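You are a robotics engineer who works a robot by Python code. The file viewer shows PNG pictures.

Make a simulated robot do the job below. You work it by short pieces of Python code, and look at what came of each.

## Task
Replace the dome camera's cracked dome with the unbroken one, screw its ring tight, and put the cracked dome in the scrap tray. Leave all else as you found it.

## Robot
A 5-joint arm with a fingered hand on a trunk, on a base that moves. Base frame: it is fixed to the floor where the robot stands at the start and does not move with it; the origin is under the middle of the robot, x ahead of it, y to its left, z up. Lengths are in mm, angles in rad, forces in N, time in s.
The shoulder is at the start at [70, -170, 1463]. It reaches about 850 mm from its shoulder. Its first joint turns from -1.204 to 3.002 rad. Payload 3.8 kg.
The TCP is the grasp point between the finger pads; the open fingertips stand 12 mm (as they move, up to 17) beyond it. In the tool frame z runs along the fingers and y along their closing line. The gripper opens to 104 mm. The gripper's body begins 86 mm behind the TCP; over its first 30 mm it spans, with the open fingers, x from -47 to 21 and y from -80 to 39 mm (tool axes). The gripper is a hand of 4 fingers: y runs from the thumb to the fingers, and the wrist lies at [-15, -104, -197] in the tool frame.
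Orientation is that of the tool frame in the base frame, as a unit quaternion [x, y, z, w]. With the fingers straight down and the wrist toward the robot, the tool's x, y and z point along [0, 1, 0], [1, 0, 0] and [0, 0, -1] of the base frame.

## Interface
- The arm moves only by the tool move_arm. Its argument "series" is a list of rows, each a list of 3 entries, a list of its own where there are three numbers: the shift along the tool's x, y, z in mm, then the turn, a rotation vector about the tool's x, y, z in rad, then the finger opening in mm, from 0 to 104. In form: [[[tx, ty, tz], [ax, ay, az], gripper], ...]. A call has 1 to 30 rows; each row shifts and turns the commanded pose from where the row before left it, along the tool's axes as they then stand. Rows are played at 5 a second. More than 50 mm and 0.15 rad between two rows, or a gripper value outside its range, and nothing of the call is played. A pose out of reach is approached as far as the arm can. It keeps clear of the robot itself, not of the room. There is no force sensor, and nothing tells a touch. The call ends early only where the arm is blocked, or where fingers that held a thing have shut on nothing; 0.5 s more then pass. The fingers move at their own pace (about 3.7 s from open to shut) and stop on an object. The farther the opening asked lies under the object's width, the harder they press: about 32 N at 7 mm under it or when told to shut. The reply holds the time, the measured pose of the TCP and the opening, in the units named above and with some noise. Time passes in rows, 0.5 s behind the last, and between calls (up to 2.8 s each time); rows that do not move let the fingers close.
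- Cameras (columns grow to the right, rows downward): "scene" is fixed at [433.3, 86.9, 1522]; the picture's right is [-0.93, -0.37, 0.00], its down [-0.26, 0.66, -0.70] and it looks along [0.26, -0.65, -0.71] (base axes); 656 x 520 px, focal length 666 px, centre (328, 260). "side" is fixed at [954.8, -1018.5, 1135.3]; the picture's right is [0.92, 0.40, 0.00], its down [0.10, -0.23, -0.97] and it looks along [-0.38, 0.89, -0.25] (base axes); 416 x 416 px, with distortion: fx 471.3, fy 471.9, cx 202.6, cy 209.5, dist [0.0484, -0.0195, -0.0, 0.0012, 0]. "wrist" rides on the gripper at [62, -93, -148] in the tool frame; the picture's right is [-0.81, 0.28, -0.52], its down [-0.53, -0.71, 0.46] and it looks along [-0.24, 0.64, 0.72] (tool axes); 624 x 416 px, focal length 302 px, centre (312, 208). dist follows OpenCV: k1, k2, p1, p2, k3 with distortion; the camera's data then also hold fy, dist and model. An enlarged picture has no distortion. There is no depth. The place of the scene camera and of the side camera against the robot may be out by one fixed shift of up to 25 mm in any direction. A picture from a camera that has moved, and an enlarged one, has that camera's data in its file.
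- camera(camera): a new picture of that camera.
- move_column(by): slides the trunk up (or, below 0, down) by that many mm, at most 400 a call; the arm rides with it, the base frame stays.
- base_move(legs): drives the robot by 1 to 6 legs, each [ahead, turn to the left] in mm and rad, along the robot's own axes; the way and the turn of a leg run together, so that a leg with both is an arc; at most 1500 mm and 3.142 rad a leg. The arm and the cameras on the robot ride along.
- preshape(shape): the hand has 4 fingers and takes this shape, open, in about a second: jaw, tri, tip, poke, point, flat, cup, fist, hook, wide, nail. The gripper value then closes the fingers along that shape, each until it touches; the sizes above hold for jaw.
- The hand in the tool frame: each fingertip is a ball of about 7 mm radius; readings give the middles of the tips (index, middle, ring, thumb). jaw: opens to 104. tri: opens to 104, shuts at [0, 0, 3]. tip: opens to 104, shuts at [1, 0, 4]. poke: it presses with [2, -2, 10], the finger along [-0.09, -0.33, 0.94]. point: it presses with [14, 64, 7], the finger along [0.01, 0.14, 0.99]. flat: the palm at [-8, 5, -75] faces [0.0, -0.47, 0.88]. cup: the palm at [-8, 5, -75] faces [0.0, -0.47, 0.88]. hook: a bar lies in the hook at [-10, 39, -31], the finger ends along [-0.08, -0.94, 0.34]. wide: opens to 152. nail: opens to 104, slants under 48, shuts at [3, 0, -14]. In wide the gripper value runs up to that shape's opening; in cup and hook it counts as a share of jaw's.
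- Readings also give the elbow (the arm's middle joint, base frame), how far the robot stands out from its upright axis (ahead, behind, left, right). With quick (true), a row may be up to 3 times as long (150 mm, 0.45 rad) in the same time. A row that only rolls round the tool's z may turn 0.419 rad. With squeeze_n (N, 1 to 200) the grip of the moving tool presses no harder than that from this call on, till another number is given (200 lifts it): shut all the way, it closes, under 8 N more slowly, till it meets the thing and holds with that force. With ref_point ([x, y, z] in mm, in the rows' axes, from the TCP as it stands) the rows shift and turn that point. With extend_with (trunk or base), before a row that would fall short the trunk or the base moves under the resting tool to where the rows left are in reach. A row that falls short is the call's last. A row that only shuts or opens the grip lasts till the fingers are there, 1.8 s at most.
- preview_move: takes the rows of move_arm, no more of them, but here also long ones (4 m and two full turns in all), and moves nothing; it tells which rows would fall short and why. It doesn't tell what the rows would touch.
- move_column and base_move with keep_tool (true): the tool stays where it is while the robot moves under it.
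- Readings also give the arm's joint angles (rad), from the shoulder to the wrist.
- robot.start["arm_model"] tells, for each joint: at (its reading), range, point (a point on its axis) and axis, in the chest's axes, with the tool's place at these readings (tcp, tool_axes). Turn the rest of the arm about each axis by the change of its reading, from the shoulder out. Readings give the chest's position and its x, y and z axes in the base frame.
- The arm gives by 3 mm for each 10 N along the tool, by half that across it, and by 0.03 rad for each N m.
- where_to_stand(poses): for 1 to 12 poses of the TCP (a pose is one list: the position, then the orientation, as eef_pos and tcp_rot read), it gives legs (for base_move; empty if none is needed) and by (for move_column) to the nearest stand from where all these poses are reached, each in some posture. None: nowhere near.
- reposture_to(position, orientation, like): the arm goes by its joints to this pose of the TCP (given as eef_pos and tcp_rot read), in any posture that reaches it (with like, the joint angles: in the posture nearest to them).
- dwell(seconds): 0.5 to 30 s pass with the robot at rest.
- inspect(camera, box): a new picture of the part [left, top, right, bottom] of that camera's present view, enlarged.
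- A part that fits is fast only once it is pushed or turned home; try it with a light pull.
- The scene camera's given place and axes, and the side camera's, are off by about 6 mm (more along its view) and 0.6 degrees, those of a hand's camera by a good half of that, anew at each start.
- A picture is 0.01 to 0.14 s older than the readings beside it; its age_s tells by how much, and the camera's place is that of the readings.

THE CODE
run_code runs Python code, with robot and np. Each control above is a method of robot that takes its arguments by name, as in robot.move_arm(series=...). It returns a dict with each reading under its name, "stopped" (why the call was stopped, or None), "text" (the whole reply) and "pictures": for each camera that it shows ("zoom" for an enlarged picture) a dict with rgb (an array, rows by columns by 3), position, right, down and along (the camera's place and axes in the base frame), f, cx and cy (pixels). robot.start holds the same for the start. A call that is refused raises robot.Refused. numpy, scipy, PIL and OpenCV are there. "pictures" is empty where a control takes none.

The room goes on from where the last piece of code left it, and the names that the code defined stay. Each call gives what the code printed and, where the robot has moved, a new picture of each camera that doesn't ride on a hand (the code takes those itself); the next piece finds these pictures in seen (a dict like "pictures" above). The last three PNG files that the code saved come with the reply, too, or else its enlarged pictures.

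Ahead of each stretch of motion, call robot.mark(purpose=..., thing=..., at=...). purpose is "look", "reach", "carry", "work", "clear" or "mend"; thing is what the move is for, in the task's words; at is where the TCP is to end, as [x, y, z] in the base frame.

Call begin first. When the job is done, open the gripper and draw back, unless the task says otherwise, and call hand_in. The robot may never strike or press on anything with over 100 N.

Request:
begin()

```text
The code runs in /workdir/runs/start0.
time: 0.0
eef_pos: [344.4, -361.2, 1039.1]
tcp_rot: [0.707, 0.708, 0.0, 0.0]
grip_width: 103.8
shape: jaw
fingertips: [[5.8, 57.6, 3.4], [-10.2, 58.7, 4.3], [-28.2, 59.3, 0.7], [0.2, -59.5, 2.5]]
joint angles: [-0.925, 1.571, 0.0, 2.161, 0.0, -0.59, 1.571]
elbow: [86.6, -508.1, 1439.6]
trunk travel left (down, up): [-915.0, 25.0]
robot x, y, heading: [0.3, 0.2, -0.001]
stands out: [420.0, 272.0, 309.0, 575.0]
chest position: [-0.4, -0.9, 1464.2]
chest axes: [[1.0, 0.0, 0.0], [0.0, 1.0, 0.0003], [0.0, -0.0003, 1.0]]
at 0 s; pictures: scene, side
```

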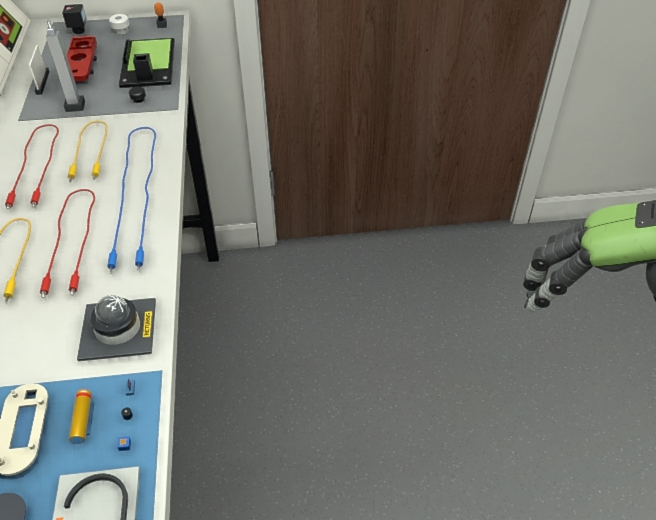

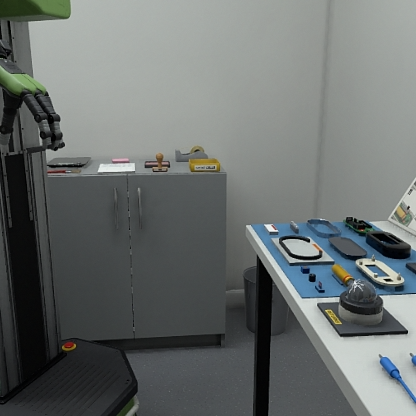

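```python
s=robot.start
for k,v in s.items():
    if k!='pictures': print(k,v)
for k,p in s['pictures'].items():
    print(k,{a:b for a,b in p.items() if a!='rgb'})
from PIL import Image
r=robot.camera(camera='wrist')
print({a:b for a,b in r['pictures']['wrist'].items() if a!='rgb'})
Image.fromarray(r['pictures']['wrist']['rgb']).save('w.png')
r=robot.inspect(camera='scene',box=[60,270,180,370])
Image.fromarray(r['pictures']['zoom']['rgb']).save('z1.png')
print({a:b for a,b in r['pictures']['zoom'].items() if a!='rgb'})
r=robot.inspect(camera='side',box=[310,255,416,355])
Image.fromarray(r['pictures']['zoom']['rgb']).save('z2.png')
```

```text
stopped None
text time: 0.0
eef_pos: [344.4, -361.2, 1039.1]
tcp_rot: [0.707, 0.708, 0.0, 0.0]
grip_width: 103.8
shape: jaw
fingertips: [[5.8, 57.6, 3.4], [-10.2, 58.7, 4.3], [-28.2, 59.3, 0.7], [0.2, -59.5, 2.5]]
joint angles: [-0.925, 1.571, 0.0, 2.161, 0.0, -0.59, 1.571]
elbow: [86.6, -508.1, 1439.6]
trunk travel left (down, up): [-915.0, 25.0]
robot x, y, heading: [0.3, 0.2, -0.001]
stands out: [420.0, 272.0, 309.0, 575.0]
chest position: [-0.4, -0.9, 1464.2]
chest axes: [[1.0, 0.0, 0.0], [0.0, 1.0, 0.0003], [0.0, -0.0003, 1.0]]
time 0.0
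eef_pos [344.4, -361.2, 1039.1]
tcp_rot [0.707, 0.708, 0.0, 0.0]
grip_width 103.8
shape jaw
fingertips [[5.8, 57.6, 3.4], [-10.2, 58.7, 4.3], [-28.2, 59.3, 0.7], [0.2, -59.5, 2.5]]
joint angles [-0.925, 1.571, 0.0, 2.161, 0.0, -0.59, 1.571]
elbow [86.6, -508.1, 1439.6]
trunk travel left (down, up) [-915.0, 25.0]
robot x, y, heading [0.3, 0.2, -0.001]
stands out [420.0, 272.0, 309.0, 575.0]
chest position [-0.4, -0.9, 1464.2]
chest axes [[1.0, 0.0, 0.0], [0.0, 1.0, 0.0003], [0.0, -0.0003, 1.0]]
arm_model {'at': [-0.92502, 1.57097, 0.0, 2.16142, 0.0, -0.59044, 1.57097], 'range': [[-1.15192, 2.96706], [-0.40143, 2.56563], [0.0, 0.0], [0.03491, 2.51327], [0.0, 0.0], [-2.00713, 2.00713], [-3.00197, 3.00197]], 'point': [[70.0, -100.0, 0.1], [70.0, -169.2, 0.1], [70.0, -271.0, 0.2], [87.9, -508.7, -23.4], [143.1, -482.8, -96.8], [239.5, -375.5, -224.7], [272.6, -375.5, -268.6]], 'axis': [[0.0, -1.0, 0.0003], [-0.6018, 0.0002, 0.7987], [0.0, 0.0, 0.0], [0.7987, 0.0004, 0.6018], [0.0, 0.0, 0.0], [0.7987, 0.0004, 0.6018], [0.6018, -0.0001, -0.7987]], 'slides': [False, False, False, False, False, False, False], 'tcp': [343.9, -360.6, -422.0], 'tool_axes': [[-0.0002, 1.0, -0.0002], [1.0, 0.0002, -0.0001], [-0.0001, -0.0002, -1.0]]}
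scene {'position': array([ 433.3,   86.9, 1522. ]), 'right': array([-0.9297, -0.3683,  0.    ]), 'down': array([-0.2628,  0.6634, -0.7006]), 'along': array([ 0.258 , -0.6513, -0.7136]), 'f': 666.0, 'cx': 328.0, 'cy': 260.0, 'age_s': 0.078}
wrist {'position': array([ 251.9, -299.4, 1188.4]), 'right': array([ 0.2737, -0.8106,  0.5176]), 'down': array([-0.7126, -0.5324, -0.4569]), 'along': array([ 0.6459, -0.2438, -0.7234]), 'f': 302.3, 'cx': 312.0, 'cy': 208.0, 'age_s': 0.084}
side {'position': array([  954.8, -1018.5,  1135.3]), 'right': array([0.9186, 0.3953, 0.    ]), 'down': array([ 0.098 , -0.2277, -0.9688]), 'along': array([-0.3829,  0.8899, -0.2479]), 'f': 471.3, 'cx': 202.6, 'cy': 209.5, 'fy': 471.9, 'dist': array([ 0.0484, -0.0195, -0.    ,  0.0012,  0.    ]), 'model': 'radial', 'age_s': 0.084}
{'position': array([ 251.9, -299.4, 1188.4]), 'right': array([ 0.2737, -0.8106,  0.5176]), 'down': array([-0.7126, -0.5324, -0.4569]), 'along': array([ 0.6459, -0.2438, -0.7234]), 'f': 302.3, 'cx': 312.0, 'cy': 208.0, 'age_s': 0.084}
{'position': array([ 433.3,   86.9, 1522. ]), 'right': array([-0.9297, -0.3683,  0.    ]), 'down': array([-0.2628,  0.6634, -0.7006]), 'along': array([ 0.258 , -0.6513, -0.7136]), 'f': 3463.0, 'cx': 1409.6, 'cy': -52.0, 'age_s': 0.078}
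at 0 s; pictures: w.png, z1.png, z2.png
```

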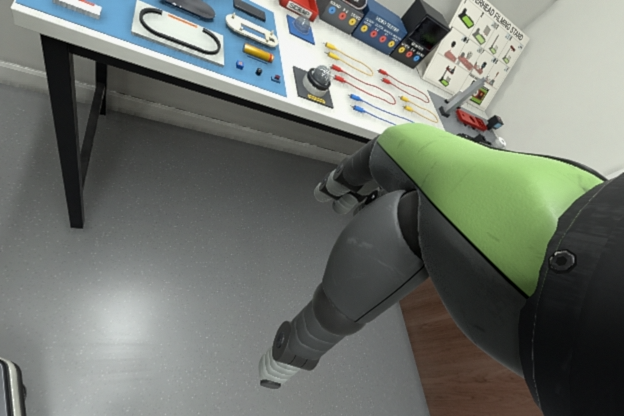

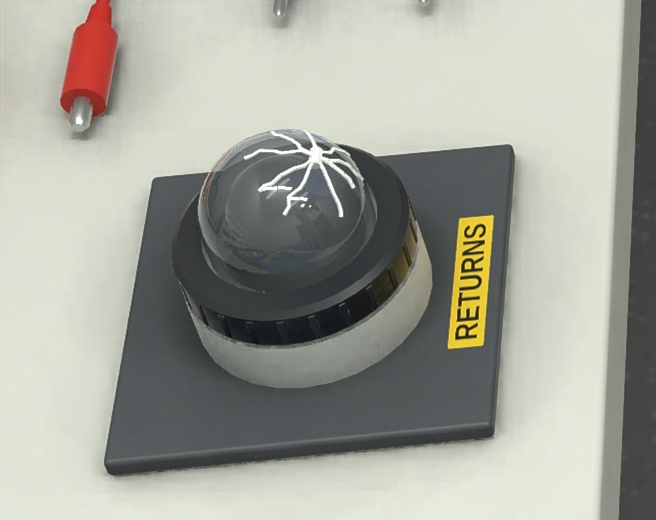

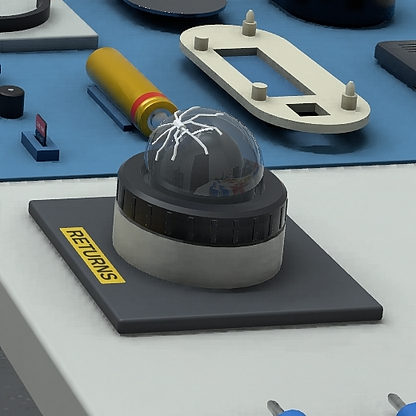

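```python
def zoom(cam,box,name):
    r=robot.inspect(camera=cam,box=box)
    p=r['pictures']['zoom']
    Image.fromarray(p['rgb']).save(name)
    return p
zw1=zoom('wrist',[255,0,375,80],'z1.png')
zw2=zoom('wrist',[270,50,360,115],'z2.png')
zw3=zoom('wrist',[300,0,540,160],'z3.png')
```

```text
at 0 s; pictures: z1.png, z2.png, z3.png
```

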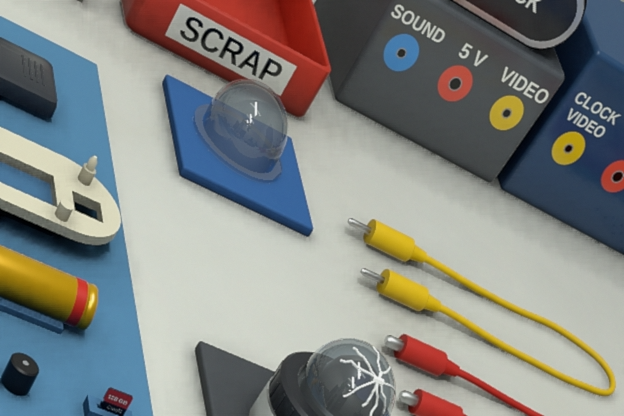

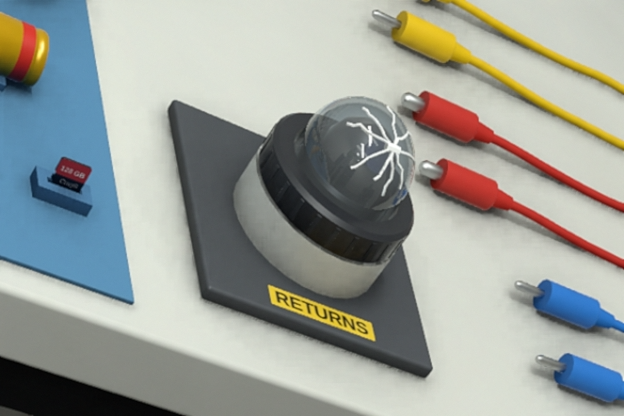

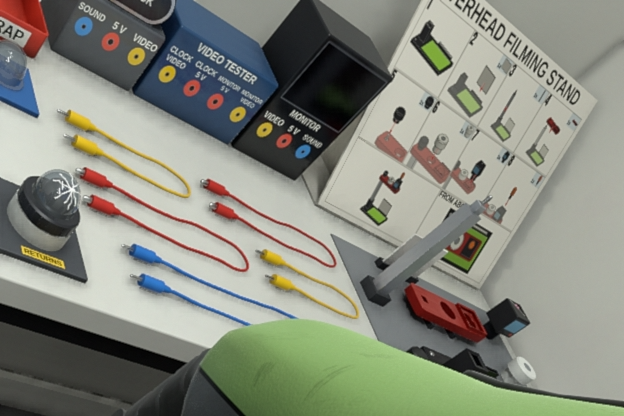

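```python
import cv2
from scipy.spatial.transform import Rotation as Rot
np.set_printoptions(precision=3,suppress=True,linewidth=160)
zs=zoom('scene',[60,270,180,370],'a.png'); zd=zoom('side',[310,255,416,355],'b.png')
def ray(p,u,v):
    x=(u-p['cx'])/p['f']; y=(v-p['cy'])/p.get('fy',p['f'])
    if 'dist' in p:
        x,y=cv2.undistortPoints(np.array([[[x,y]]],float),np.eye(3),np.array(p['dist']))[0,0]
    d=np.array(p['along'])+x*np.array(p['right'])+y*np.array(p['down'])
    return np.array(p['position'],float),d/np.linalg.norm(d)
def tri(*obs):
    A=np.zeros((3,3));b=np.zeros(3);rs=[]
    for p,u,v in obs:
        o,d=ray(p,u,v);M=np.eye(3)-np.outer(d,d);A+=M;b+=M@o;rs.append((o,M))
    X=np.linalg.solve(A,b)
    return X,[round(float(np.linalg.norm(M@(X-o))),1) for o,M in rs]
def onz(p,u,v,z):
    o,d=ray(p,u,v);return o+d*(z-o[2])/d[2]
def proj(p,X):
    X=np.atleast_2d(X)-np.array(p['position'])
    z=X@np.array(p['along']);x=X@np.array(p['right'])/z;y=X@np.array(p['down'])/z
    return np.c_[p['cx']+p['f']*x,p['cy']+p.get('fy',p['f'])*y]
print('near-left (x small,y big)',tri((zs,494,428),(zd,28,201),(zw2,204,291)))
print('near-right',tri((zs,513,146),(zd,120,322),(zw2,431,368)))
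print('far-right',tri((zs,153,178),(zd,382,308)))
print('far-left',tri((zs,105,464),(zw2,174,100)))
print('crack',tri((zs,316,155),(zd,179,123),(zw2,395,149)))
print('crack',tri((zs,316,155),(zd,179,123)))
```

```text
near-left (x small,y big) (array([ 845.727, -312.069,  807.812]), [7.4, 3.2, 7.1])
near-right (array([ 893.094, -395.731,  807.953]), [7.6, 3.4, 7.6])
far-right (array([ 977.782, -357.81 ,  808.488]), [1.7, 1.7])
far-left (array([ 918.201, -263.65 ,  819.402]), [4.8, 4.8])
crack (array([ 902.618, -338.79 ,  861.282]), [6.8, 2.9, 6.6])
crack (array([ 903.879, -346.282,  861.448]), [1.7, 1.7])
at 0 s; pictures: a.png, b.png
```

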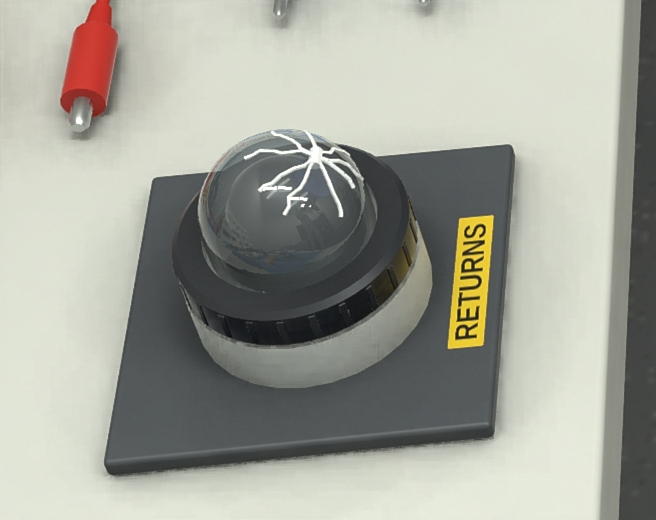

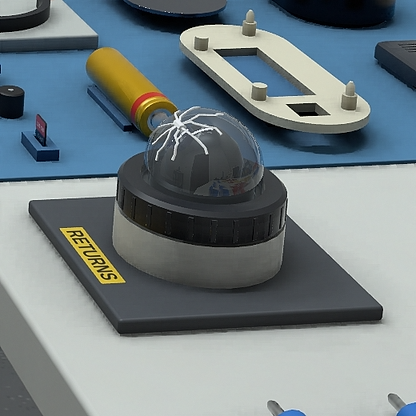

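```python
S=robot.start['pictures']
w0=S['wrist'];sc=S['scene'];sd=S['side']
for z in (800,):
    print('edge scene',onz(sc,167,519,z),onz(sc,188,12,z))
    print('edge side',onz(sd,246,225,z),onz(sd,366,414,z))
    print('pad',[onz(zw1,u,v,z+4) for u,v in [(166,75),(181,170),(313,230),(292,138)]])
    print('spare',onz(zw1,240,140,z+5))
    print('tray',onz(zw1,128,27,z),onz(zw1,303,117,z))
    print('plate w',[onz(zw2,u,v,z+5) for u,v in [(204,291),(431,368),(174,100)]])
    print('plate s',[onz(zs,u,v,z+5) for u,v in [(494,428),(513,146),(153,178),(105,464)]])
    print('plate d',[onz(zd,u,v,z+5) for u,v in [(28,201),(120,322),(382,308)]])
z=zoom('wrist',[275,0,335,45],'z1.png')
z=zoom('side',[0,300,200,416],'z2.png')
z=zoom('side',[0,30,130,180],'z3.png')
```

```text
edge scene [ 711.941 -135.895  800.   ] [ 1312.511 -1222.305   800.   ]
edge side [600.964  82.943 800.   ] [ 941.071 -548.744  800.   ]
pad [array([1127.715, -166.075,  804.   ]), array([1056.4  , -203.063,  804.   ]), array([1097.456, -269.951,  804.   ]), array([1167.11, -232.84,  804.  ])]
spare [1122.071 -214.127  805.   ]
tray [1151.975 -134.8    800.   ] [1207.104 -229.396  800.   ]
plate w [array([ 848.888, -305.001,  805.   ]), array([ 899.09 , -388.852,  805.   ]), array([ 936.806, -259.15 ,  805.   ])]
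plate s [array([ 846.658, -321.672,  805.   ]), array([ 893.455, -405.918,  805.   ]), array([ 978.41 , -359.824,  805.   ]), array([ 932.122, -275.726,  805.   ])]
plate d [array([ 847.887, -310.704,  805.   ]), array([ 895.072, -395.855,  805.   ]), array([ 979.496, -348.688,  805.   ])]
at 0 s; pictures: z1.png, z2.png, z3.png
```

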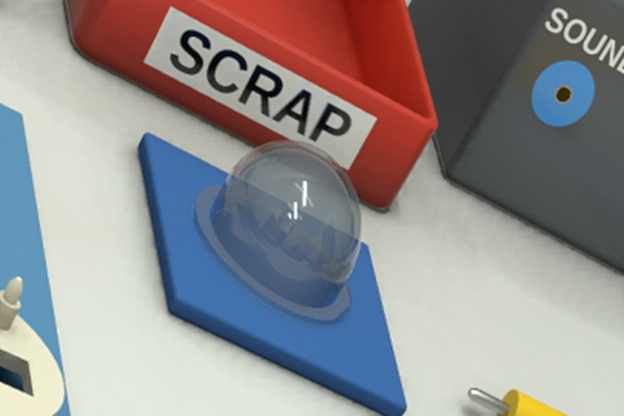

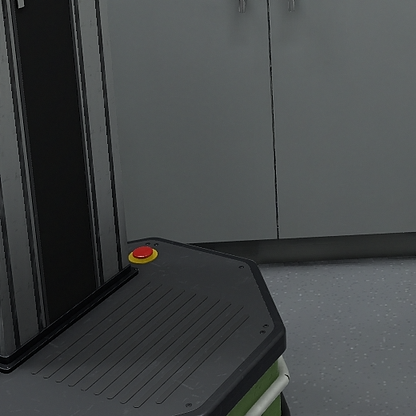

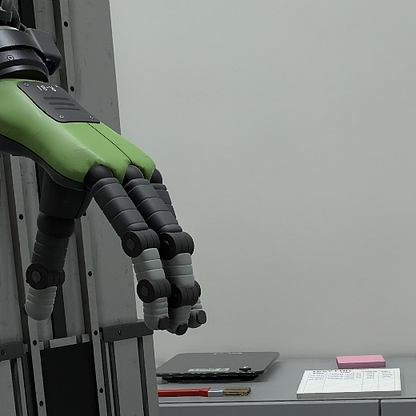

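```python
AM=robot.start['arm_model']
J=[0,1,3,5,6]
at=np.array(AM['at']);pts=np.array(AM['point']);axs=np.array(AM['axis']);rng=np.array(AM['range'])
R0=np.array(AM['tool_axes']).T;t0=np.array(AM['tcp'])
def fk(q):
    R=np.eye(3);t=np.zeros(3);P=[]
    for i,qi in zip(J,q):
        P.append(R@pts[i]+t)
        Ri=Rot.from_rotvec(axs[i]/np.linalg.norm(axs[i])*(qi-at[i])).as_matrix()
        ti=pts[i]-Ri@pts[i]
        t=R@ti+t;R=R@Ri
    return R@t0+t,R@R0,P
for a in (0.1,0.2,0.4,0.8,-0.1,-0.2,-0.4,-0.8):
    r=robot.preview_move(series=[[[0,0,0],[0,0,a],104]])
    print(a,r['text'])
print(r.keys())
for d in ([50,0,0],[-50,0,0],[0,100,0],[0,0,100],[0,0,200]):
    r=robot.preview_move(series=[[d,[0,0,0],104]])
    print(d,r['text'])
```

```text
0.1 would fall short: row 1 (row 1: the arm can't take that pose from this posture; short by 2.0 mm and 0.052 rad; no clear posture reaches the last pose from here; with extend_with the robot looks for a place from which the rows are in reach)
fingertips at the last pose, as now bent (base frame): [[402.0, -361.0, 1038.0], [402.0, -378.0, 1037.0], [400.0, -395.0, 1041.0], [285.0, -355.0, 1039.0]]
0.2 would fall short: row 1 (row 1: the arm can't take that pose from this posture; short by 2.0 mm and 0.157 rad; no clear posture reaches the last pose from here; with extend_with the robot looks for a place from which the rows are in reach)
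fingertips at the last pose, as now bent (base frame): [[402.0, -366.0, 1038.0], [400.0, -383.0, 1037.0], [396.0, -400.0, 1041.0], [286.0, -349.0, 1039.0]]
0.4 would fall short: row 1 (row 1: the arm can't take that pose from this posture; short by 1.0 mm and 0.367 rad; no clear posture reaches the last pose from here; with extend_with the robot looks for a place from which the rows are in reach)
fingertips at the last pose, as now bent (base frame): [[400.0, -378.0, 1038.0], [394.0, -394.0, 1037.0], [387.0, -410.0, 1041.0], [290.0, -338.0, 1039.0]]
0.8 would fall short: row 1 (row 1: the arm can't take that pose from this posture; short by 1.0 mm and 0.768 rad; no clear posture reaches the last pose from here; with extend_with the robot looks for a place from which the rows are in reach)
fingertips at the last pose, as now bent (base frame): [[389.0, -398.0, 1038.0], [377.0, -411.0, 1037.0], [365.0, -423.0, 1041.0], [303.0, -319.0, 1039.0]]
-0.1 would fall short: row 1 (row 1: the arm can't take that pose from this posture; short by 2.0 mm and 0.052 rad; no clear posture reaches the last pose from here; with extend_with the robot looks for a place from which the rows are in reach)
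fingertips at the last pose, as now bent (base frame): [[401.0, -349.0, 1038.0], [404.0, -366.0, 1037.0], [405.0, -383.0, 1041.0], [285.0, -367.0, 1039.0]]
-0.2 would fall short: row 1 (row 1: the arm can't take that pose from this posture; short by 2.0 mm and 0.157 rad; no clear posture reaches the last pose from here; it does with the tool turned by [-0.227, 0.14, 0.0] rad about the base axes; with extend_with the robot looks for a place from which the rows are in reach)
fingertips at the last pose, as now bent (base frame): [[400.0, -343.0, 1038.0], [404.0, -360.0, 1037.0], [407.0, -377.0, 1041.0], [286.0, -373.0, 1039.0]]
-0.4 would fall short: row 1 (row 1: the arm can't take that pose from this posture; short by 2.0 mm and 0.332 rad; no clear posture reaches the last pose from here; it does with the tool turned by [-0.244, 0.105, 0.0] rad about the base axes; with extend_with the robot looks for a place from which the rows are in reach)
fingertips at the last pose, as now bent (base frame): [[395.0, -333.0, 1038.0], [403.0, -348.0, 1037.0], [409.0, -364.0, 1041.0], [290.0, -384.0, 1039.0]]
-0.8 would fall short: row 1 (row 1: the arm can't take that pose from this posture; short by 2.0 mm and 0.733 rad; no clear posture reaches the last pose from here; it does with the base -200.0 mm ahead and 0.0 to the left and the trunk moved by -300.0; it does with the tool turned by [0.192, -0.175, 0.0] rad about the base axes; with extend_with the robot looks for a place from which the rows are in reach)
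fingertips at the last pose, as now bent (base frame): [[380.0, -315.0, 1038.0], [393.0, -326.0, 1037.0], [405.0, -338.0, 1041.0], [303.0, -403.0, 1039.0]]
dict_keys(['stopped', 'text', 'would fall short', 'fingertips at the last pose, as now bent (base frame)', 'pictures'])
[50, 0, 0] would fall short: row 1 (row 1: the arm can't take that pose from this posture; short by 48.0 mm and 0.0 rad; no clear posture reaches the last pose from here; with extend_with the robot looks for a place from which the rows are in reach)
fingertips at the last pose, as now bent (base frame): [[402.0, -305.0, 1038.0], [403.0, -322.0, 1037.0], [403.0, -339.0, 1041.0], [285.0, -311.0, 1039.0]]
[-50, 0, 0] would fall short: row 1 (row 1: the arm can't take that pose from this posture; short by 48.0 mm and 0.0 rad; no clear posture reaches the last pose from here; with extend_with the robot looks for a place from which the rows are in reach)
fingertips at the last pose, as now bent (base frame): [[402.0, -405.0, 1038.0], [403.0, -422.0, 1037.0], [403.0, -439.0, 1041.0], [285.0, -411.0, 1039.0]]
[0, 100, 0] would fall short: row 1 (row 1: the arm can't take that pose from this posture; short by 99.0 mm and 0.0 rad; no clear posture reaches the last pose from here; it does with the base 100.0 mm ahead and 0.0 to the left; with extend_with the robot looks for a place from which the rows are in reach)
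fingertips at the last pose, as now bent (base frame): [[502.0, -355.0, 1038.0], [503.0, -372.0, 1037.0], [503.0, -389.0, 1041.0], [385.0, -361.0, 1039.0]]
[0, 0, 100] would fall short: row 1 (row 1: the arm can't take that pose from this posture; short by 98.0 mm and 0.0 rad; the last pose is in reach with the trunk moved by -100.0 mm; with extend_with the robot looks for a place from which the rows are in reach)
fingertips at the last pose, as now bent (base frame): [[402.0, -355.0, 938.0], [403.0, -372.0, 937.0], [403.0, -389.0, 941.0], [285.0, -361.0, 939.0]]
[0, 0, 200] would fall short: row 1 (row 1: the arm can't take that pose from this posture; short by 198.0 mm and 0.0 rad; the last pose is in reach with the trunk moved by -200.0 mm; with extend_with the robot looks for a place from which the rows are in reach)
fingertips at the last pose, as now bent (base frame): [[402.0, -355.0, 838.0], [403.0, -372.0, 837.0], [403.0, -389.0, 841.0], [285.0, -361.0, 839.0]]
at 0 s; pictures: scene, side
```

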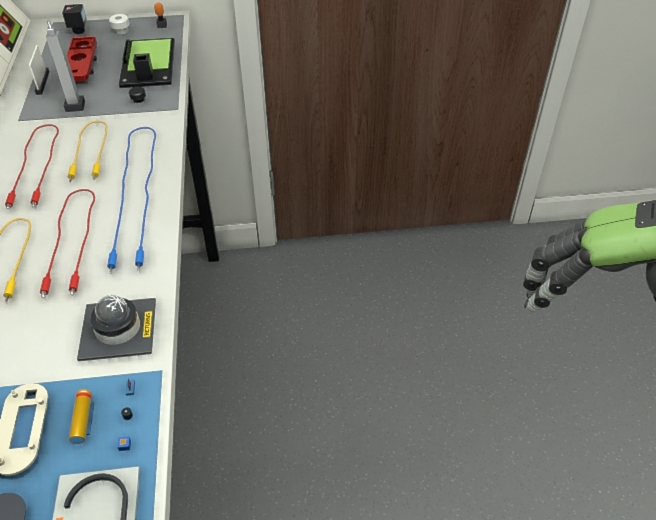

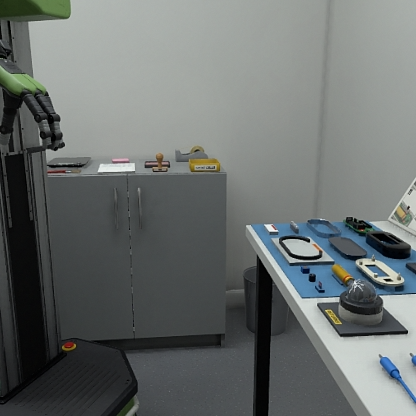

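```python
for d in ([2,0,0],[5,0,0],[0,2,0],[0,5,0],[0,0,2],[0,0,5],[0,0,-5],[0,0,10]):
    r=robot.preview_move(series=[[d,[0,0,0],104]]*20)
    print(d,r['would fall short'])
for a in (0.01,0.02,-0.02):
    r=robot.preview_move(series=[[[0,0,0],[0,0,a],104]]*20)
    print(a,r['would fall short'])
def Rdown(psi):
    return Rot.from_rotvec([0,0,psi]).as_matrix()@np.array([[0,1,0],[1,0,0],[0,0,-1.]]).T
for ps in ([0.5],[0.3,0.5,0.7],[0,0.5,1.0]):
    r=robot.where_to_stand(poses=[[912,-330,840]+list(Rot.from_matrix(Rdown(p)).as_quat()) for p in ps])
    print(ps,r['text'])
```

```text
[2, 0, 0] row 3, 7, 10, 14, 17 (row 3: the arm can't take that pose from this posture; short by 4.0 mm and 0.0 rad; no clear posture reaches the last pose from here; it does with the tool turned by [0.367, 0.367, 0.0] rad about the base axes; with extend_with the robot looks for a place from which the rows are in reach)
[5, 0, 0] row 2, 3, 5, 7, 8, 9, 11, 13, 15, 17, 19, 20 (row 2: the arm can't take that pose from this posture; short by 6.0 mm and 0.0 rad; no clear posture reaches the last pose from here; it does with the tool turned by [0.0, -0.262, 0.0] rad about the base axes; with extend_with the robot looks for a place from which the rows are in reach)
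[0, 2, 0] row 3, 7, 10, 14, 17, 20 (row 3: the arm can't take that pose from this posture; short by 4.0 mm and 0.0 rad; no clear posture reaches the last pose from here; with extend_with the robot looks for a place from which the rows are in reach)
[0, 5, 0] row 2, 3, 5, 7, 8, 9, 11, 13, 15, 17, 19, 20 (row 2: the arm can't take that pose from this posture; short by 7.0 mm and 0.0 rad; no clear posture reaches the last pose from here; it does with the base 100.0 mm ahead and 0.0 to the left; with extend_with the robot looks for a place from which the rows are in reach)
[0, 0, 2] row 3, 6, 8, 11, 14, 17, 20 (row 3: the arm can't take that pose from this posture; short by 5.0 mm and 0.0 rad; no clear posture reaches the last pose from here; it does with the base -200.0 mm ahead and 0.0 to the left and the trunk moved by -150.0; it does with the tool turned by [0.192, -0.192, 0.0] rad about the base axes; with extend_with the robot looks for a place from which the rows are in reach)
[0, 0, 5] row 1, 2, 3, 4, 5, 6, 7, 8, 9, 10, 11, 12, 13, 14, 15, 16, 17, 18, 19, 20 (row 1: the arm can't take that pose from this posture; short by 4.0 mm and 0.0 rad; the last pose is in reach with the trunk moved by -100.0 mm; with extend_with the robot looks for a place from which the rows are in reach)
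[0, 0, -5] row 1, 2, 3, 4, 5, 6, 7, 8, 9, 10, 11, 12, 13, 14, 15, 16, 17, 18, 19, 20 (row 1: the arm can't take that pose from this posture; short by 4.0 mm and 0.0 rad; no clear posture reaches the last pose from here; with extend_with the robot looks for a place from which the rows are in reach)
[0, 0, 10] row 1, 2, 3, 4, 5, 6, 7, 8, 9, 10, 11, 12, 13, 14, 15, 16, 17, 18, 19, 20 (row 1: the arm can't take that pose from this posture; short by 9.0 mm and 0.0 rad; the last pose is in reach with the trunk moved by -200.0 mm; with extend_with the robot looks for a place from which the rows are in reach)
Traceback (most recent call last):
  File "code6", line 6, in <module>
    print(a,r['would fall short'])
            ~^^^^^^^^^^^^^^^^^^^^
KeyError: 'would fall short'
at 0 s; pictures: scene, side
```

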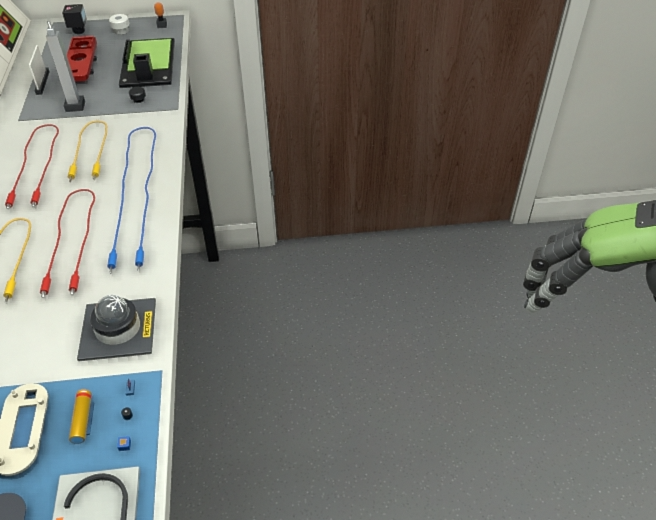

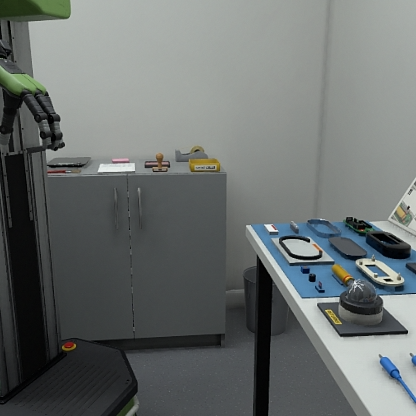

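```python
for a in (0.01,0.02,-0.02,0.05):
    r=robot.preview_move(series=[[[0,0,0],[0,0,a],104]]*20)
    print(a,r['text'])
def Rdown(psi):
    return Rot.from_rotvec([0,0,psi]).as_matrix()@np.array([[0,1,0],[1,0,0],[0,0,-1.]]).T
for ps in ([0.5],[0.3,0.5,0.7],[0,0.5,1.0]):
    r=robot.where_to_stand(poses=[[912,-330,840]+list(Rot.from_matrix(Rdown(p)).as_quat()) for p in ps])
    print(ps,r['text'])
def jac(q):
    p,R,_=fk(q);Jm=np.zeros((6,5))
    for i in range(5):
        dq=np.array(q,float);dq[i]+=1e-5
        p2,R2,_=fk(dq)
        Jm[:3,i]=(p2-p)/1e-5;Jm[3:,i]=Rot.from_matrix(R2@R.T).as_rotvec()/1e-5
    return Jm
q0=at[J]
Jm=jac(q0);print(Jm)
U,s_,V=np.linalg.svd(Jm);n=U[:,-1];print(n/np.linalg.norm(n[:3]))
```

```text
0.01 every row is in reach
fingertips at the last pose, as now bent (base frame): [[402.0, -366.0, 1038.0], [400.0, -383.0, 1037.0], [396.0, -400.0, 1041.0], [286.0, -349.0, 1039.0]]
0.02 every row is in reach
fingertips at the last pose, as now bent (base frame): [[400.0, -378.0, 1038.0], [394.0, -394.0, 1037.0], [387.0, -410.0, 1041.0], [290.0, -338.0, 1039.0]]
-0.02 every row is in reach
fingertips at the last pose, as now bent (base frame): [[395.0, -333.0, 1038.0], [403.0, -348.0, 1037.0], [409.0, -364.0, 1041.0], [290.0, -384.0, 1039.0]]
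0.05 would fall short: row 2, 5, 7, 11, 14, 17 (row 2: the arm can't take that pose from this posture; short by 2.0 mm and 0.052 rad; another posture of the arm reaches the last pose; with extend_with the robot looks for a place from which the rows are in reach)
fingertips at the last pose, as now bent (base frame): [[380.0, -406.0, 1038.0], [367.0, -416.0, 1037.0], [352.0, -426.0, 1041.0], [312.0, -311.0, 1039.0]]
[0.5] legs: [[0.0, -0.785], [424.3, 0.0], [0.0, 1.309]]
by: -300.0
[0.3, 0.5, 0.7] legs: None
by: None
[0, 0.5, 1.0] legs: None
by: None
[[422.177 152.78  -89.284  -9.046  11.916]
 [  0.082 -35.253 472.402 220.402  35.367]
 [273.902 115.125 118.182  11.859   8.974]
 [ -0.     -0.602   0.799   0.799   0.602]
 [ -1.      0.      0.      0.     -0.   ]
 [  0.      0.799   0.602   0.602  -0.799]]
[ -0.532  -0.467   0.706  81.682 -31.104  40.856]
at 0 s; pictures: scene, side
```

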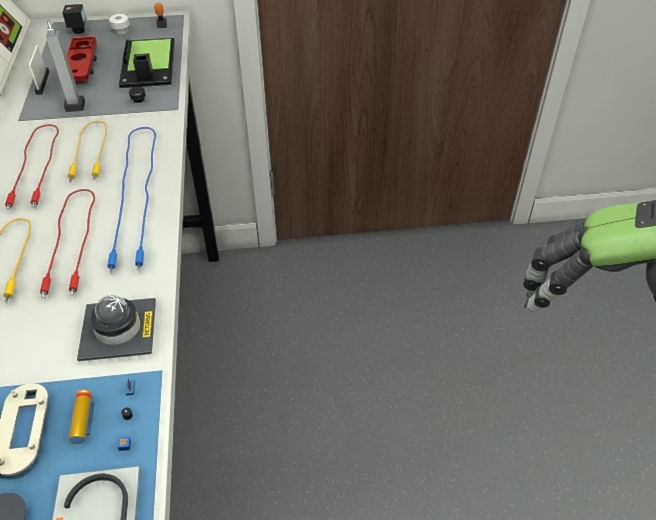

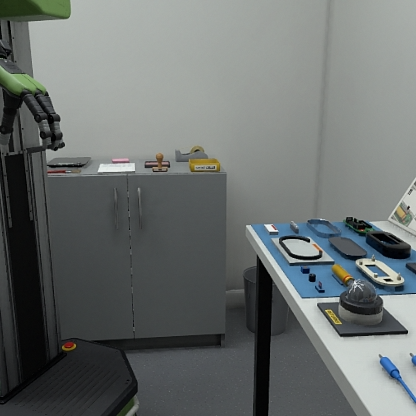

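```python
from scipy.optimize import least_squares
lo=rng[J,0];hi=rng[J,1]
def ikxy(x,y,R,qi=None):
    qi=q0 if qi is None else qi
    def f(q):
        p,Rq,_=fk(q)
        return np.r_[p[0]-x,p[1]-y,300*Rot.from_matrix(Rq@R.T).as_rotvec()]
    s=least_squares(f,np.clip(qi,lo+1e-3,hi-1e-3),bounds=(lo,hi),max_nfev=40)
    return s.x,fk(s.x)[0][2],np.linalg.norm(s.fun)
psis=np.arange(-1.2,1.81,0.3)
print('        ',psis)
import time;t=time.time()
for x in (300,400,500,600,700):
    for y in (-450,-350,-250,-170,-100,0):
        out={}
        for seq in (psis[4:],psis[4::-1]):
            q=q0
            for p in seq:
                q2,z,e=ikxy(x,y,Rdown(p),q)
                if e<0.5: q=q2
                out[round(p,2)]=z if e<0.5 else np.nan
        print(x,y,np.round([out[round(p,2)] for p in psis]))
print(time.time()-t)
```

```text
[-1.2 -0.9 -0.6 -0.3  0.   0.3  0.6  0.9  1.2  1.5  1.8]
300 -450 [-521.   nan -465. -492. -494. -486. -472. -457. -444.   nan   nan]
300 -350 [-379. -422. -466. -428. -453. -459. -457. -450. -443.   nan   nan]
300 -250 [  nan   nan   nan -431.   nan   nan -390. -397. -396. -392. -389.]
300 -170 [  nan   nan   nan   nan   nan   nan   nan   nan -304. -291. -257.]
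300 -100 [nan nan nan nan nan nan nan nan nan nan nan]
300 0 [nan nan nan nan nan nan nan nan nan nan nan]
400 -450 [  nan   nan   nan -416. -418. -413. -401. -381. -361. -347.   nan]
400 -350 [  nan   nan   nan -387. -381. -387. -386. -376. -362. -349. -347.]
400 -250 [  nan   nan   nan   nan -322. -315. -320. -317. -302. -277. -248.]
400 -170 [  nan   nan   nan   nan   nan   nan -188. -136.   nan   nan   nan]
400 -100 [nan nan nan nan nan nan nan nan nan nan nan]
400 0 [nan nan nan nan nan nan nan nan nan nan nan]
500 -450 [  nan   nan   nan -381. -346. -320. -288. -239. -153.   nan   nan]
500 -350 [  nan   nan   nan   nan -333. -305. -279. -239. -164.   nan   nan]
500 -250 [  nan   nan   nan   nan   nan -243. -192.   nan   nan   nan   nan]
500 -170 [nan nan nan nan nan nan nan nan nan nan nan]
500 -100 [nan nan nan nan nan nan nan nan nan nan nan]
500 0 [nan nan nan nan nan nan nan nan nan nan nan]
600 -450 [  nan   nan   nan   nan -254. -157.   nan   nan   nan   nan   nan]
600 -350 [  nan   nan   nan   nan -270. -166.   nan   nan   nan   nan   nan]
600 -250 [nan nan nan nan nan nan nan nan nan nan nan]
600 -170 [nan nan nan nan nan nan nan nan nan nan nan]
600 -100 [nan nan nan nan nan nan nan nan nan nan nan]
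600 0 [nan nan nan nan nan nan nan nan nan nan nan]
700 -450 [nan nan nan nan nan nan nan nan nan nan nan]
700 -350 [nan nan nan nan nan nan nan nan nan nan nan]
700 -250 [nan nan nan nan nan nan nan nan nan nan nan]
700 -170 [nan nan nan nan nan nan nan nan nan nan nan]
700 -100 [nan nan nan nan nan nan nan nan nan nan nan]
700 0 [nan nan nan nan nan nan nan nan nan nan nan]
5.8117430210113525
at 0 s; pictures: none, as the robot has not moved
```

```python
def rod(k,a):
    K=np.array([[0,-k[2],k[1]],[k[2],0,-k[0]],[-k[1],k[0],0]])
    return np.eye(3)+np.sin(a)*K+(1-np.cos(a))*K@K
axn=[axs[i]/np.linalg.norm(axs[i]) for i in J]
def fk(q):
    R=np.eye(3);t=np.zeros(3);P=[]
    for k,i in enumerate(J):
        P.append(R@pts[i]+t)
        Ri=rod(axn[k],q[k]-at[i]);ti=pts[i]-Ri@pts[i]
        t=R@ti+t;R=R@Ri
    return R@t0+t,R@R0,P
sh=pts[1];wt=R0.T@(pts[5]-t0);a_t=R0.T@axn[4]
L1=np.linalg.norm(pts[3]-sh);L2=np.linalg.norm(pts[5]-pts[3]);print(wt,a_t,L1,L2)
off=np.arctan2(29.5,339.5)
def sols(x,y,R):
    zs_=np.arange(-850,100,2.0)
    W=np.c_[np.full_like(zs_,x),np.full_like(zs_,y),zs_]+R@wt-sh
    a=R@a_t;d=np.linalg.norm(W,axis=1);e=W/d[:,None]
    c=(L1**2+d**2-L2**2)/(2*L1*d);ok=np.abs(c)<1
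    al=np.arccos(np.clip(c,-1,1))+off
    out=[]
    for sg in (1,-1):
        n=sg*np.cross(e,a);n/=np.linalg.norm(n,axis=1)[:,None]
        u=e*np.cos(al)[:,None]-np.cross(n,e)*np.sin(al)[:,None]
        b=np.cross(u,n)   # j2 axis
        g=b[:,1]
        for i in np.where((g[:-1]*g[1:]<=0)&ok[:-1]&ok[1:])[0]:
            j1=at[0]+(np.arctan2(b[i,2],b[i,0])-np.arctan2(0.7987,-0.6018))
            j1=(j1+2)%(2*np.pi)-2
            j2=np.arctan2(-u[i,1],-n[i,1])
            j4=at[3]-(np.arccos((L1**2+L2**2-d[i]**2)/(2*L1*L2))-np.arccos((L1**2+L2**2-np.sum((pts[5]-sh)**2))/(2*L1*L2)))
            q=np.array([j1,j2,j4,0,0.])
            if np.any(q<lo) or np.any(q>hi): continue
            a0=fk(q)[1]@a_t
            q[3]=np.arctan2(np.cross(a0,a)@n[i],a0@a)
            q[4]=Rot.from_matrix(R@fk(q)[1].T).as_rotvec()@a
            if np.any(q<lo) or np.any(q>hi): continue
            if np.linalg.norm(fk(q)[0]-[x,y,zs_[i]])>15: continue
            out.append((zs_[i]+2*g[i]/(g[i]-g[i+1]),q))
    return out
print(sols(343.9,-360.6,Rdown(0)))
psis=np.arange(-1.5,2.11,0.3)
print(' '*9,' '.join('%9.1f'%p for p in psis))
for x in (200,250,300,350,400,450,500,550,600):
    for y in (-750,-650,-550,-450,-400,-350,-300,-250):
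        print(x,y,' '.join('%9s'%('/'.join('%d'%-z for z,q in sols(x,y,Rdown(p))) or '.') for p in psis))
    print()
```

```text
463       461       457         .         .         .         .
250 -250         .         .         .         .         .         .       410       421       424       424         .         .       -90

300 -750       -28       -53       -65   392/-59   358/-28       291         .         .         .         .         .         .         .
300 -650       649         .         .       464       458       436       402       357       304       238         .         .         .
300 -550       608       626         .       486       495       487       469       445       420         .         .         .         .
300 -450       510       520         . 758/679/465       492       493       485       472       457       443         .         .         .
300 -400       440       460       484   535/430       471       480       478       469       458       448         .         .         .
300 -350         .       378       421   466/389       428       452       458       456       450       442         .         .         .
300 -300         .         .         .       402       546       403       424       431       430       425       421         .         .
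300 -250         .         .         .         .       431         .         .       390       397       396       391   389/-84   393/-66

350 -750         5       -29       -48   359/-44    316/-6       216         .         .         .         .         .         .         .
350 -650       620         .         .       433       422       400       362       309       226         .         .         .         .
350 -550       585       620         .       453       456       451       435       410       382       356         .         .         .
350 -450       483       514       563       436       445       454       451       439       424       408         .         .         .
350 -400       401       446       497       598       422       438       442       437       426       414       406         .         .
350 -350         .         .       421       507       390       410       422       423       417       408       400         .         .
350 -300         .         .         .       419   643/361       368       389       398       397       390       382       380         .
350 -250         .         .         .         .       471         .       340       357       362       357   347/-79   338/-39       340

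400 -750        55         5       -20   320/-16       257         .         .         .         .         .         .         .         .
400 -650       579         .         .       407       385       356       310       230         .         .         .         .         .
400 -550       549       601         .       434       422       413       394       366       331       293       265         .         .
400 -450       437       492       564         .       416       417       413       400       381       361       346         .         .
400 -400         .       413       492       624       401       403       405       398       384       368       355       355         .
400 -350         .         .       403       522       386       380       386       385       376       362       349       346         .
400 -300         .         .         .       416       695       351       356       360       354       341   326/-83   317/-48       329
400 -250         .         .         .         .       490       321       315       319       316   301/-75   276/-11    247/47       235

450 -750       136        57        22         .         .         .         .         .         .         .         .         .         .
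450 -650       522       -14       -65       -97       344       302       231         .         .         .         .         .         .
450 -550       495       568         .         .       390       371       345       307   253/-45    163/61         .         .         .
450 -450       347       452       550         .       396       382       370       351       324       292   265/-59       261         .
450 -400         .       349       471       629       392       372       365       351       330       303   278/-70   272/-49       301
450 -350         .         .       361       520       392       356       348       339       321       295   268/-46   255/-13       280
450 -300         .         .         .       395       724       337       322       313       296   267/-62    226/14    176/89       194
450 -250         .         .         .         .       492       318       284       270       247    196/29         .         .         .

500 -750         .       156       107         .         .         .         .         .         .         .         .         .         .
500 -650   430/145        38       -28       -66   296/-64       227         .         .         .         .         .         .         .
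500 -550       399       517         .         .       360       324       283   217/-42         .         .         .         .         .
500 -450         .       380       521         .       380       345       320       287   238/-85    152/31         .         .         .
500 -400         .         .       430       618       387       342       318       290       249    183/-1         .         .         .
500 -350         .         .         .       503         .       333       305       278   239/-95    163/26         .         .         .
500 -300         .         .         .       347         .       321       281       249   200/-45         .         .         .         .
500 -250         .         .         .         .       479         .       242       191         .         .         .         .         .

550 -750         .         .         .         .         .         .         .         .         .         .         .         .         .
550 -650         .   429/123        25       -18       230         .         .         .         .         .         .         .         .
550 -550         .   435/114        -5       -83       326       266   188/-43         .         .         .         .         .         .
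550 -450         .         .       470         .       365       304       256   187/-77         .         .         .         .         .
550 -400         .         .       350       591         .       308       259       198         .         .         .         .         .
550 -350         .         .         .       467         .       305       249       185         .         .         .         .         .
550 -300         .         .         .         .         .         .       224       134         .         .         .         .         .
550 -250         .         .         .         .       449         .         .         .         .         .         .         .         .

600 -750         .         .         .         .         .         .         .         .         .         .         .         .         .
600 -650         .         .       116         .         .         .         .         .         .         .         .         .         .
600 -550         .         .    496/61       -38   283/-76       181         .         .         .         .         .         .         .
600 -450         .         .   377/137         .         .       253   156/-87         .         .         .         .         .         .
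600 -400         .         .         .       546         .       265       172         .         .         .         .         .         .
600 -350         .         .         .       402         .       269       165         .         .         .         .         .         .
600 -300         .         .         .         .         .         .         .         .         .         .         .         .         .
600 -250         .         .         .         .       391         .         .         .         .         .         .         .         .
at 0 s; pictures: none, as the robot has not moved
```

```python
print('leg foot',onz(w0,77,227,0),'rear leg',onz(w0,103,114,0))
print('leg right',onz(sc,213,261,0),'wall',onz(sc,270,246,0),onz(sc,650,218,0))
print('cabinet',onz(sd,222,345,0),onz(sd,125,350,0))
for z in (200,250,300,350):
    print(z,'base',[np.round(onz(sd,u,v,z)[:2]) for u,v in [(75,339),(123,351),(137,385),(132,396),(100,415)]],'col',[np.round(onz(sd,u,v,z)[:2]) for u,v in [(62,354),(7,396)]])
z=zoom('wrist',[0,0,330,240],'z1.png')
z=zoom('side',[230,200,416,416],'z2.png')
```

```text
leg foot [651.653  63.843   0.   ] rear leg [1110.138  310.72     0.   ]
leg right [ 1323.814 -1162.618     0.   ] wall [ 1183.526 -1292.016     0.   ] [   35.595 -1893.882     0.   ]
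cabinet [268.6   800.133   0.   ] [-115.906  589.389    0.   ]
200 base [array([-147.,  299.]), array([ 70., 297.]), array([223., 141.]), array([238.,  86.]), array([198., -26.])] col [array([-124.,  195.]), array([-123.,  -64.])]
250 base [array([-88., 228.]), array([117., 227.]), array([262.,  79.]), array([276.,  27.]), array([238., -79.])] col [array([-66., 130.]), array([ -66., -115.])]
300 base [array([-30., 158.]), array([164., 157.]), array([301.,  17.]), array([315., -32.]), array([ 279., -132.])] col [array([-8., 65.]), array([  -8., -166.])]
350 base [array([29., 88.]), array([212.,  86.]), array([341., -45.]), array([353., -91.]), array([ 319., -185.])] col [array([49.,  0.]), array([  50., -217.])]
at 0 s; pictures: z1.png, z2.png
```

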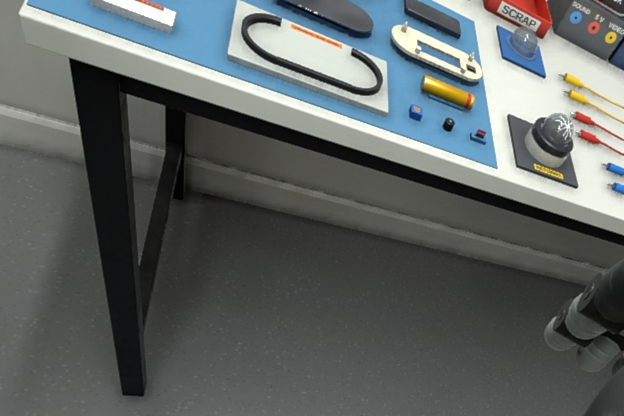

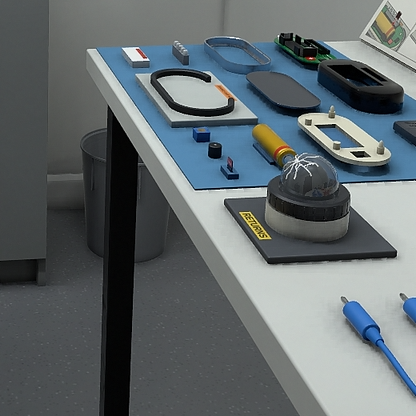

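```python
def ik_gen(res,qi,it=12):
    q=np.array(qi,float)
    for _ in range(it):
        r=res(q);Jm=np.array([(res(q+1e-6*np.eye(len(q))[i])-r)/1e-6 for i in range(len(q))]).T
        d=np.linalg.lstsq(Jm,-r,rcond=None)[0];m=np.abs(d[:5]).max()
        q=q+d*min(1,0.3/max(m,1e-9))
        if m<1e-6:break
    return q,np.linalg.norm(res(q))
def ikxy(x,y,R,qi):
    def f(q):
        p,Rq,_=fk(q);E=Rq@R.T
        return np.r_[p[0]-x,p[1]-y,150*np.array([E[2,1]-E[1,2],E[0,2]-E[2,0],E[1,0]-E[0,1]])]
    q,e=ik_gen(f,qi)
    return q,fk(q)[0][2],e
psis=np.round(np.arange(-0.5,2.51,0.1),2);i0=11
tab={}
t=time.time()
for x in range(260,441,20):
    for y in range(-400,-199,20):
        s_=[s for s in sols(x,y,Rdown(0.6)) if s[0]<-200]
        if not s_: 
            s_=[s for s in sols(x,y,Rdown(1.0)) if s[0]<-200];i0=15
            if not s_: continue
        else: i0=11
        H=np.full(len(psis),np.nan);Q=np.zeros((len(psis),5))
        for seq in (range(i0,len(psis)),range(i0,-1,-1)):
            q=s_[0][1]
            for i in seq:
                q,z,e=ikxy(x,y,Rdown(psis[i]),q)
                if e>0.1 or np.any(q<lo+0.04) or np.any(q>hi-0.04):break
                H[i]=z;Q[i]=q
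        tab[x,y]=(H,Q)
print(time.time()-t)
for n in (8,10,11,12,14,16):
    best=[]
    for k,(H,Q) in tab.items():
        b=[(np.ptp(H[i:i+n+1]),psis[i],H[i:i+n+1].mean()) for i in range(len(psis)-n) if not np.isnan(H[i:i+n+1]).any()]
        if b: best.append((round(float(min(b)[0]),1),k,float(min(b)[1]),round(min(b)[2])))
    print(n/10,sorted(best)[:7])
for k in ((400,-360),(300,-260)):
    print(k);print(np.c_[psis,tab[k][0],tab[k][1]][::2])
```

```text
4.123934745788574
0.8 [(3.2, (260, -300), -0.0, -456), (3.4, (280, -340), -0.2, -467), (3.9, (260, -220), 0.9, -393), (4.1, (400, -240), 0.1, -308), (4.3, (280, -260), 0.6, -415), (4.4, (280, -240), 0.8, -399), (4.6, (280, -300), 0.3, -442)]
1.0 [(5.4, (280, -240), 0.7, -399), (6.8, (280, -320), -0.0, -453), (6.9, (300, -260), 0.6, -402), (7.1, (400, -260), -0.0, -326), (7.4, (280, -340), -0.2, -466), (7.4, (300, -300), 0.3, -429), (7.4, (300, -280), 0.5, -416)]
1.1 [(7.6, (300, -260), 0.6, -402), (8.3, (300, -280), 0.4, -416), (8.4, (400, -280), -0.1, -342), (8.6, (400, -360), -0.3, -388), (8.8, (280, -220), 0.8, -380), (9.0, (400, -320), -0.2, -368), (9.1, (300, -240), 0.7, -385)]
1.2 [(9.2, (280, -220), 0.8, -379), (9.2, (300, -260), 0.5, -401), (9.3, (300, -240), 0.7, -385), (10.6, (320, -280), 0.4, -402), (11.1, (400, -340), -0.3, -379), (11.2, (320, -260), 0.5, -388), (11.2, (400, -320), -0.2, -368)]
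1.4 [(9.2, (280, -220), 0.8, -379), (9.7, (300, -240), 0.6, -384), (11.2, (320, -280), 0.4, -401), (11.7, (320, -260), 0.5, -387), (15.1, (320, -240), 0.5, -369), (15.2, (320, -300), 0.2, -413), (15.5, (340, -280), 0.3, -386)]
1.6 [(15.1, (320, -240), 0.5, -368), (15.5, (320, -260), 0.4, -386), (15.6, (340, -280), 0.3, -385), (16.0, (340, -300), 0.2, -398), (17.5, (340, -260), 0.4, -370), (19.4, (380, -320), -0.3, -379), (20.0, (380, -280), -0.2, -353)]
(400, -360)
[[  -0.5        nan    0.       0.       0.       0.       0.   ]
 [  -0.3   -389.233   -1.051    2.095    2.182   -0.817    2.347]
 [  -0.1   -384.276   -0.95     1.933    2.152   -0.645    2.013]
 [   0.1   -388.251   -0.91     1.852    2.089   -0.455    1.773]
 [   0.3   -391.484   -0.899    1.83     2.016   -0.26     1.593]
 [   0.5   -391.026   -0.901    1.847    1.943   -0.068    1.449]
 [   0.7   -386.633   -0.909    1.888    1.872    0.119    1.324]
 [   0.9   -379.051   -0.921    1.944    1.804    0.298    1.209]
 [   1.1   -369.505   -0.938    2.01     1.74     0.466    1.096]
 [   1.3   -359.672   -0.96     2.083    1.677    0.622    0.98 ]
 [   1.5   -351.805   -0.992    2.16     1.617    0.761    0.857]
 [   1.7   -348.77    -1.038    2.24     1.558    0.879    0.723]
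 [   1.9   -353.69    -1.103    2.323    1.496    0.97     0.578]
 [   2.1        nan    0.       0.       0.       0.       0.   ]
 [   2.3        nan    0.       0.       0.       0.       0.   ]
 [   2.5        nan    0.       0.       0.       0.       0.   ]]
(300, -260)
[[  -0.5        nan    0.       0.       0.       0.       0.   ]
 [  -0.3        nan    0.       0.       0.       0.       0.   ]
 [  -0.1        nan    0.       0.       0.       0.       0.   ]
 [   0.1        nan    0.       0.       0.       0.       0.   ]
 [   0.3   -382.459   -0.946    1.576    2.471   -0.721    1.334]
 [   0.5   -395.805   -0.971    1.622    2.383   -0.519    1.213]
 [   0.7   -402.652   -0.994    1.698    2.308   -0.336    1.117]
 [   0.9   -405.048   -1.014    1.788    2.243   -0.168    1.03 ]
 [   1.1   -404.445   -1.033    1.885    2.185   -0.014    0.943]
 [   1.3   -402.092   -1.052    1.987    2.133    0.125    0.854]
 [   1.5   -399.273   -1.073    2.091    2.085    0.25     0.759]
 [   1.7   -397.444   -1.099    2.197    2.041    0.358    0.658]
 [   1.9        nan    0.       0.       0.       0.       0.   ]
 [   2.1        nan    0.       0.       0.       0.       0.   ]
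 [   2.3        nan    0.       0.       0.       0.       0.   ]
 [   2.5        nan    0.       0.       0.       0.       0.   ]]
at 0 s; pictures: none, as the robot has not moved
```

```python
print('wall',onz(w0,200,128,0),onz(w0,330,163,0))
robot.mark(purpose='reach',thing="dome camera's ring",at=[912,-330,840])
r=robot.base_move(legs=[[0,-0.55]])
print(r['text'])
for k,p in r['pictures'].items(): print(k,p['position'],p['along'])
```

```text
wall [1348.764   -4.019    0.   ] [1713.74  -704.333    0.   ]
time: 2.1
eef_pos: [108.1, -486.5, 1039.5]
tcp_rot: [0.87, 0.493, 0.0, 0.0]
grip_width: 103.8
shape: jaw
fingertips: [[5.8, 57.6, 3.4], [-10.2, 58.7, 4.3], [-28.2, 59.3, 0.7], [0.2, -59.5, 2.5]]
joint angles: [-0.925, 1.571, 0.0, 2.162, 0.0, -0.59, 1.571]
elbow: [-187.6, -482.9, 1438.2]
trunk travel left (down, up): [-915.0, 25.0]
robot x, y, heading: [2.5, -0.5, -0.54]
stands out: [421.0, 272.0, 309.0, 575.0]
chest position: [0.0, -0.9, 1464.2]
chest axes: [[0.8575, -0.5145, -0.0004], [0.5145, 0.8575, 0.0001], [0.0003, -0.0003, 1.0]]
at 2 s; pictures: scene, side
```

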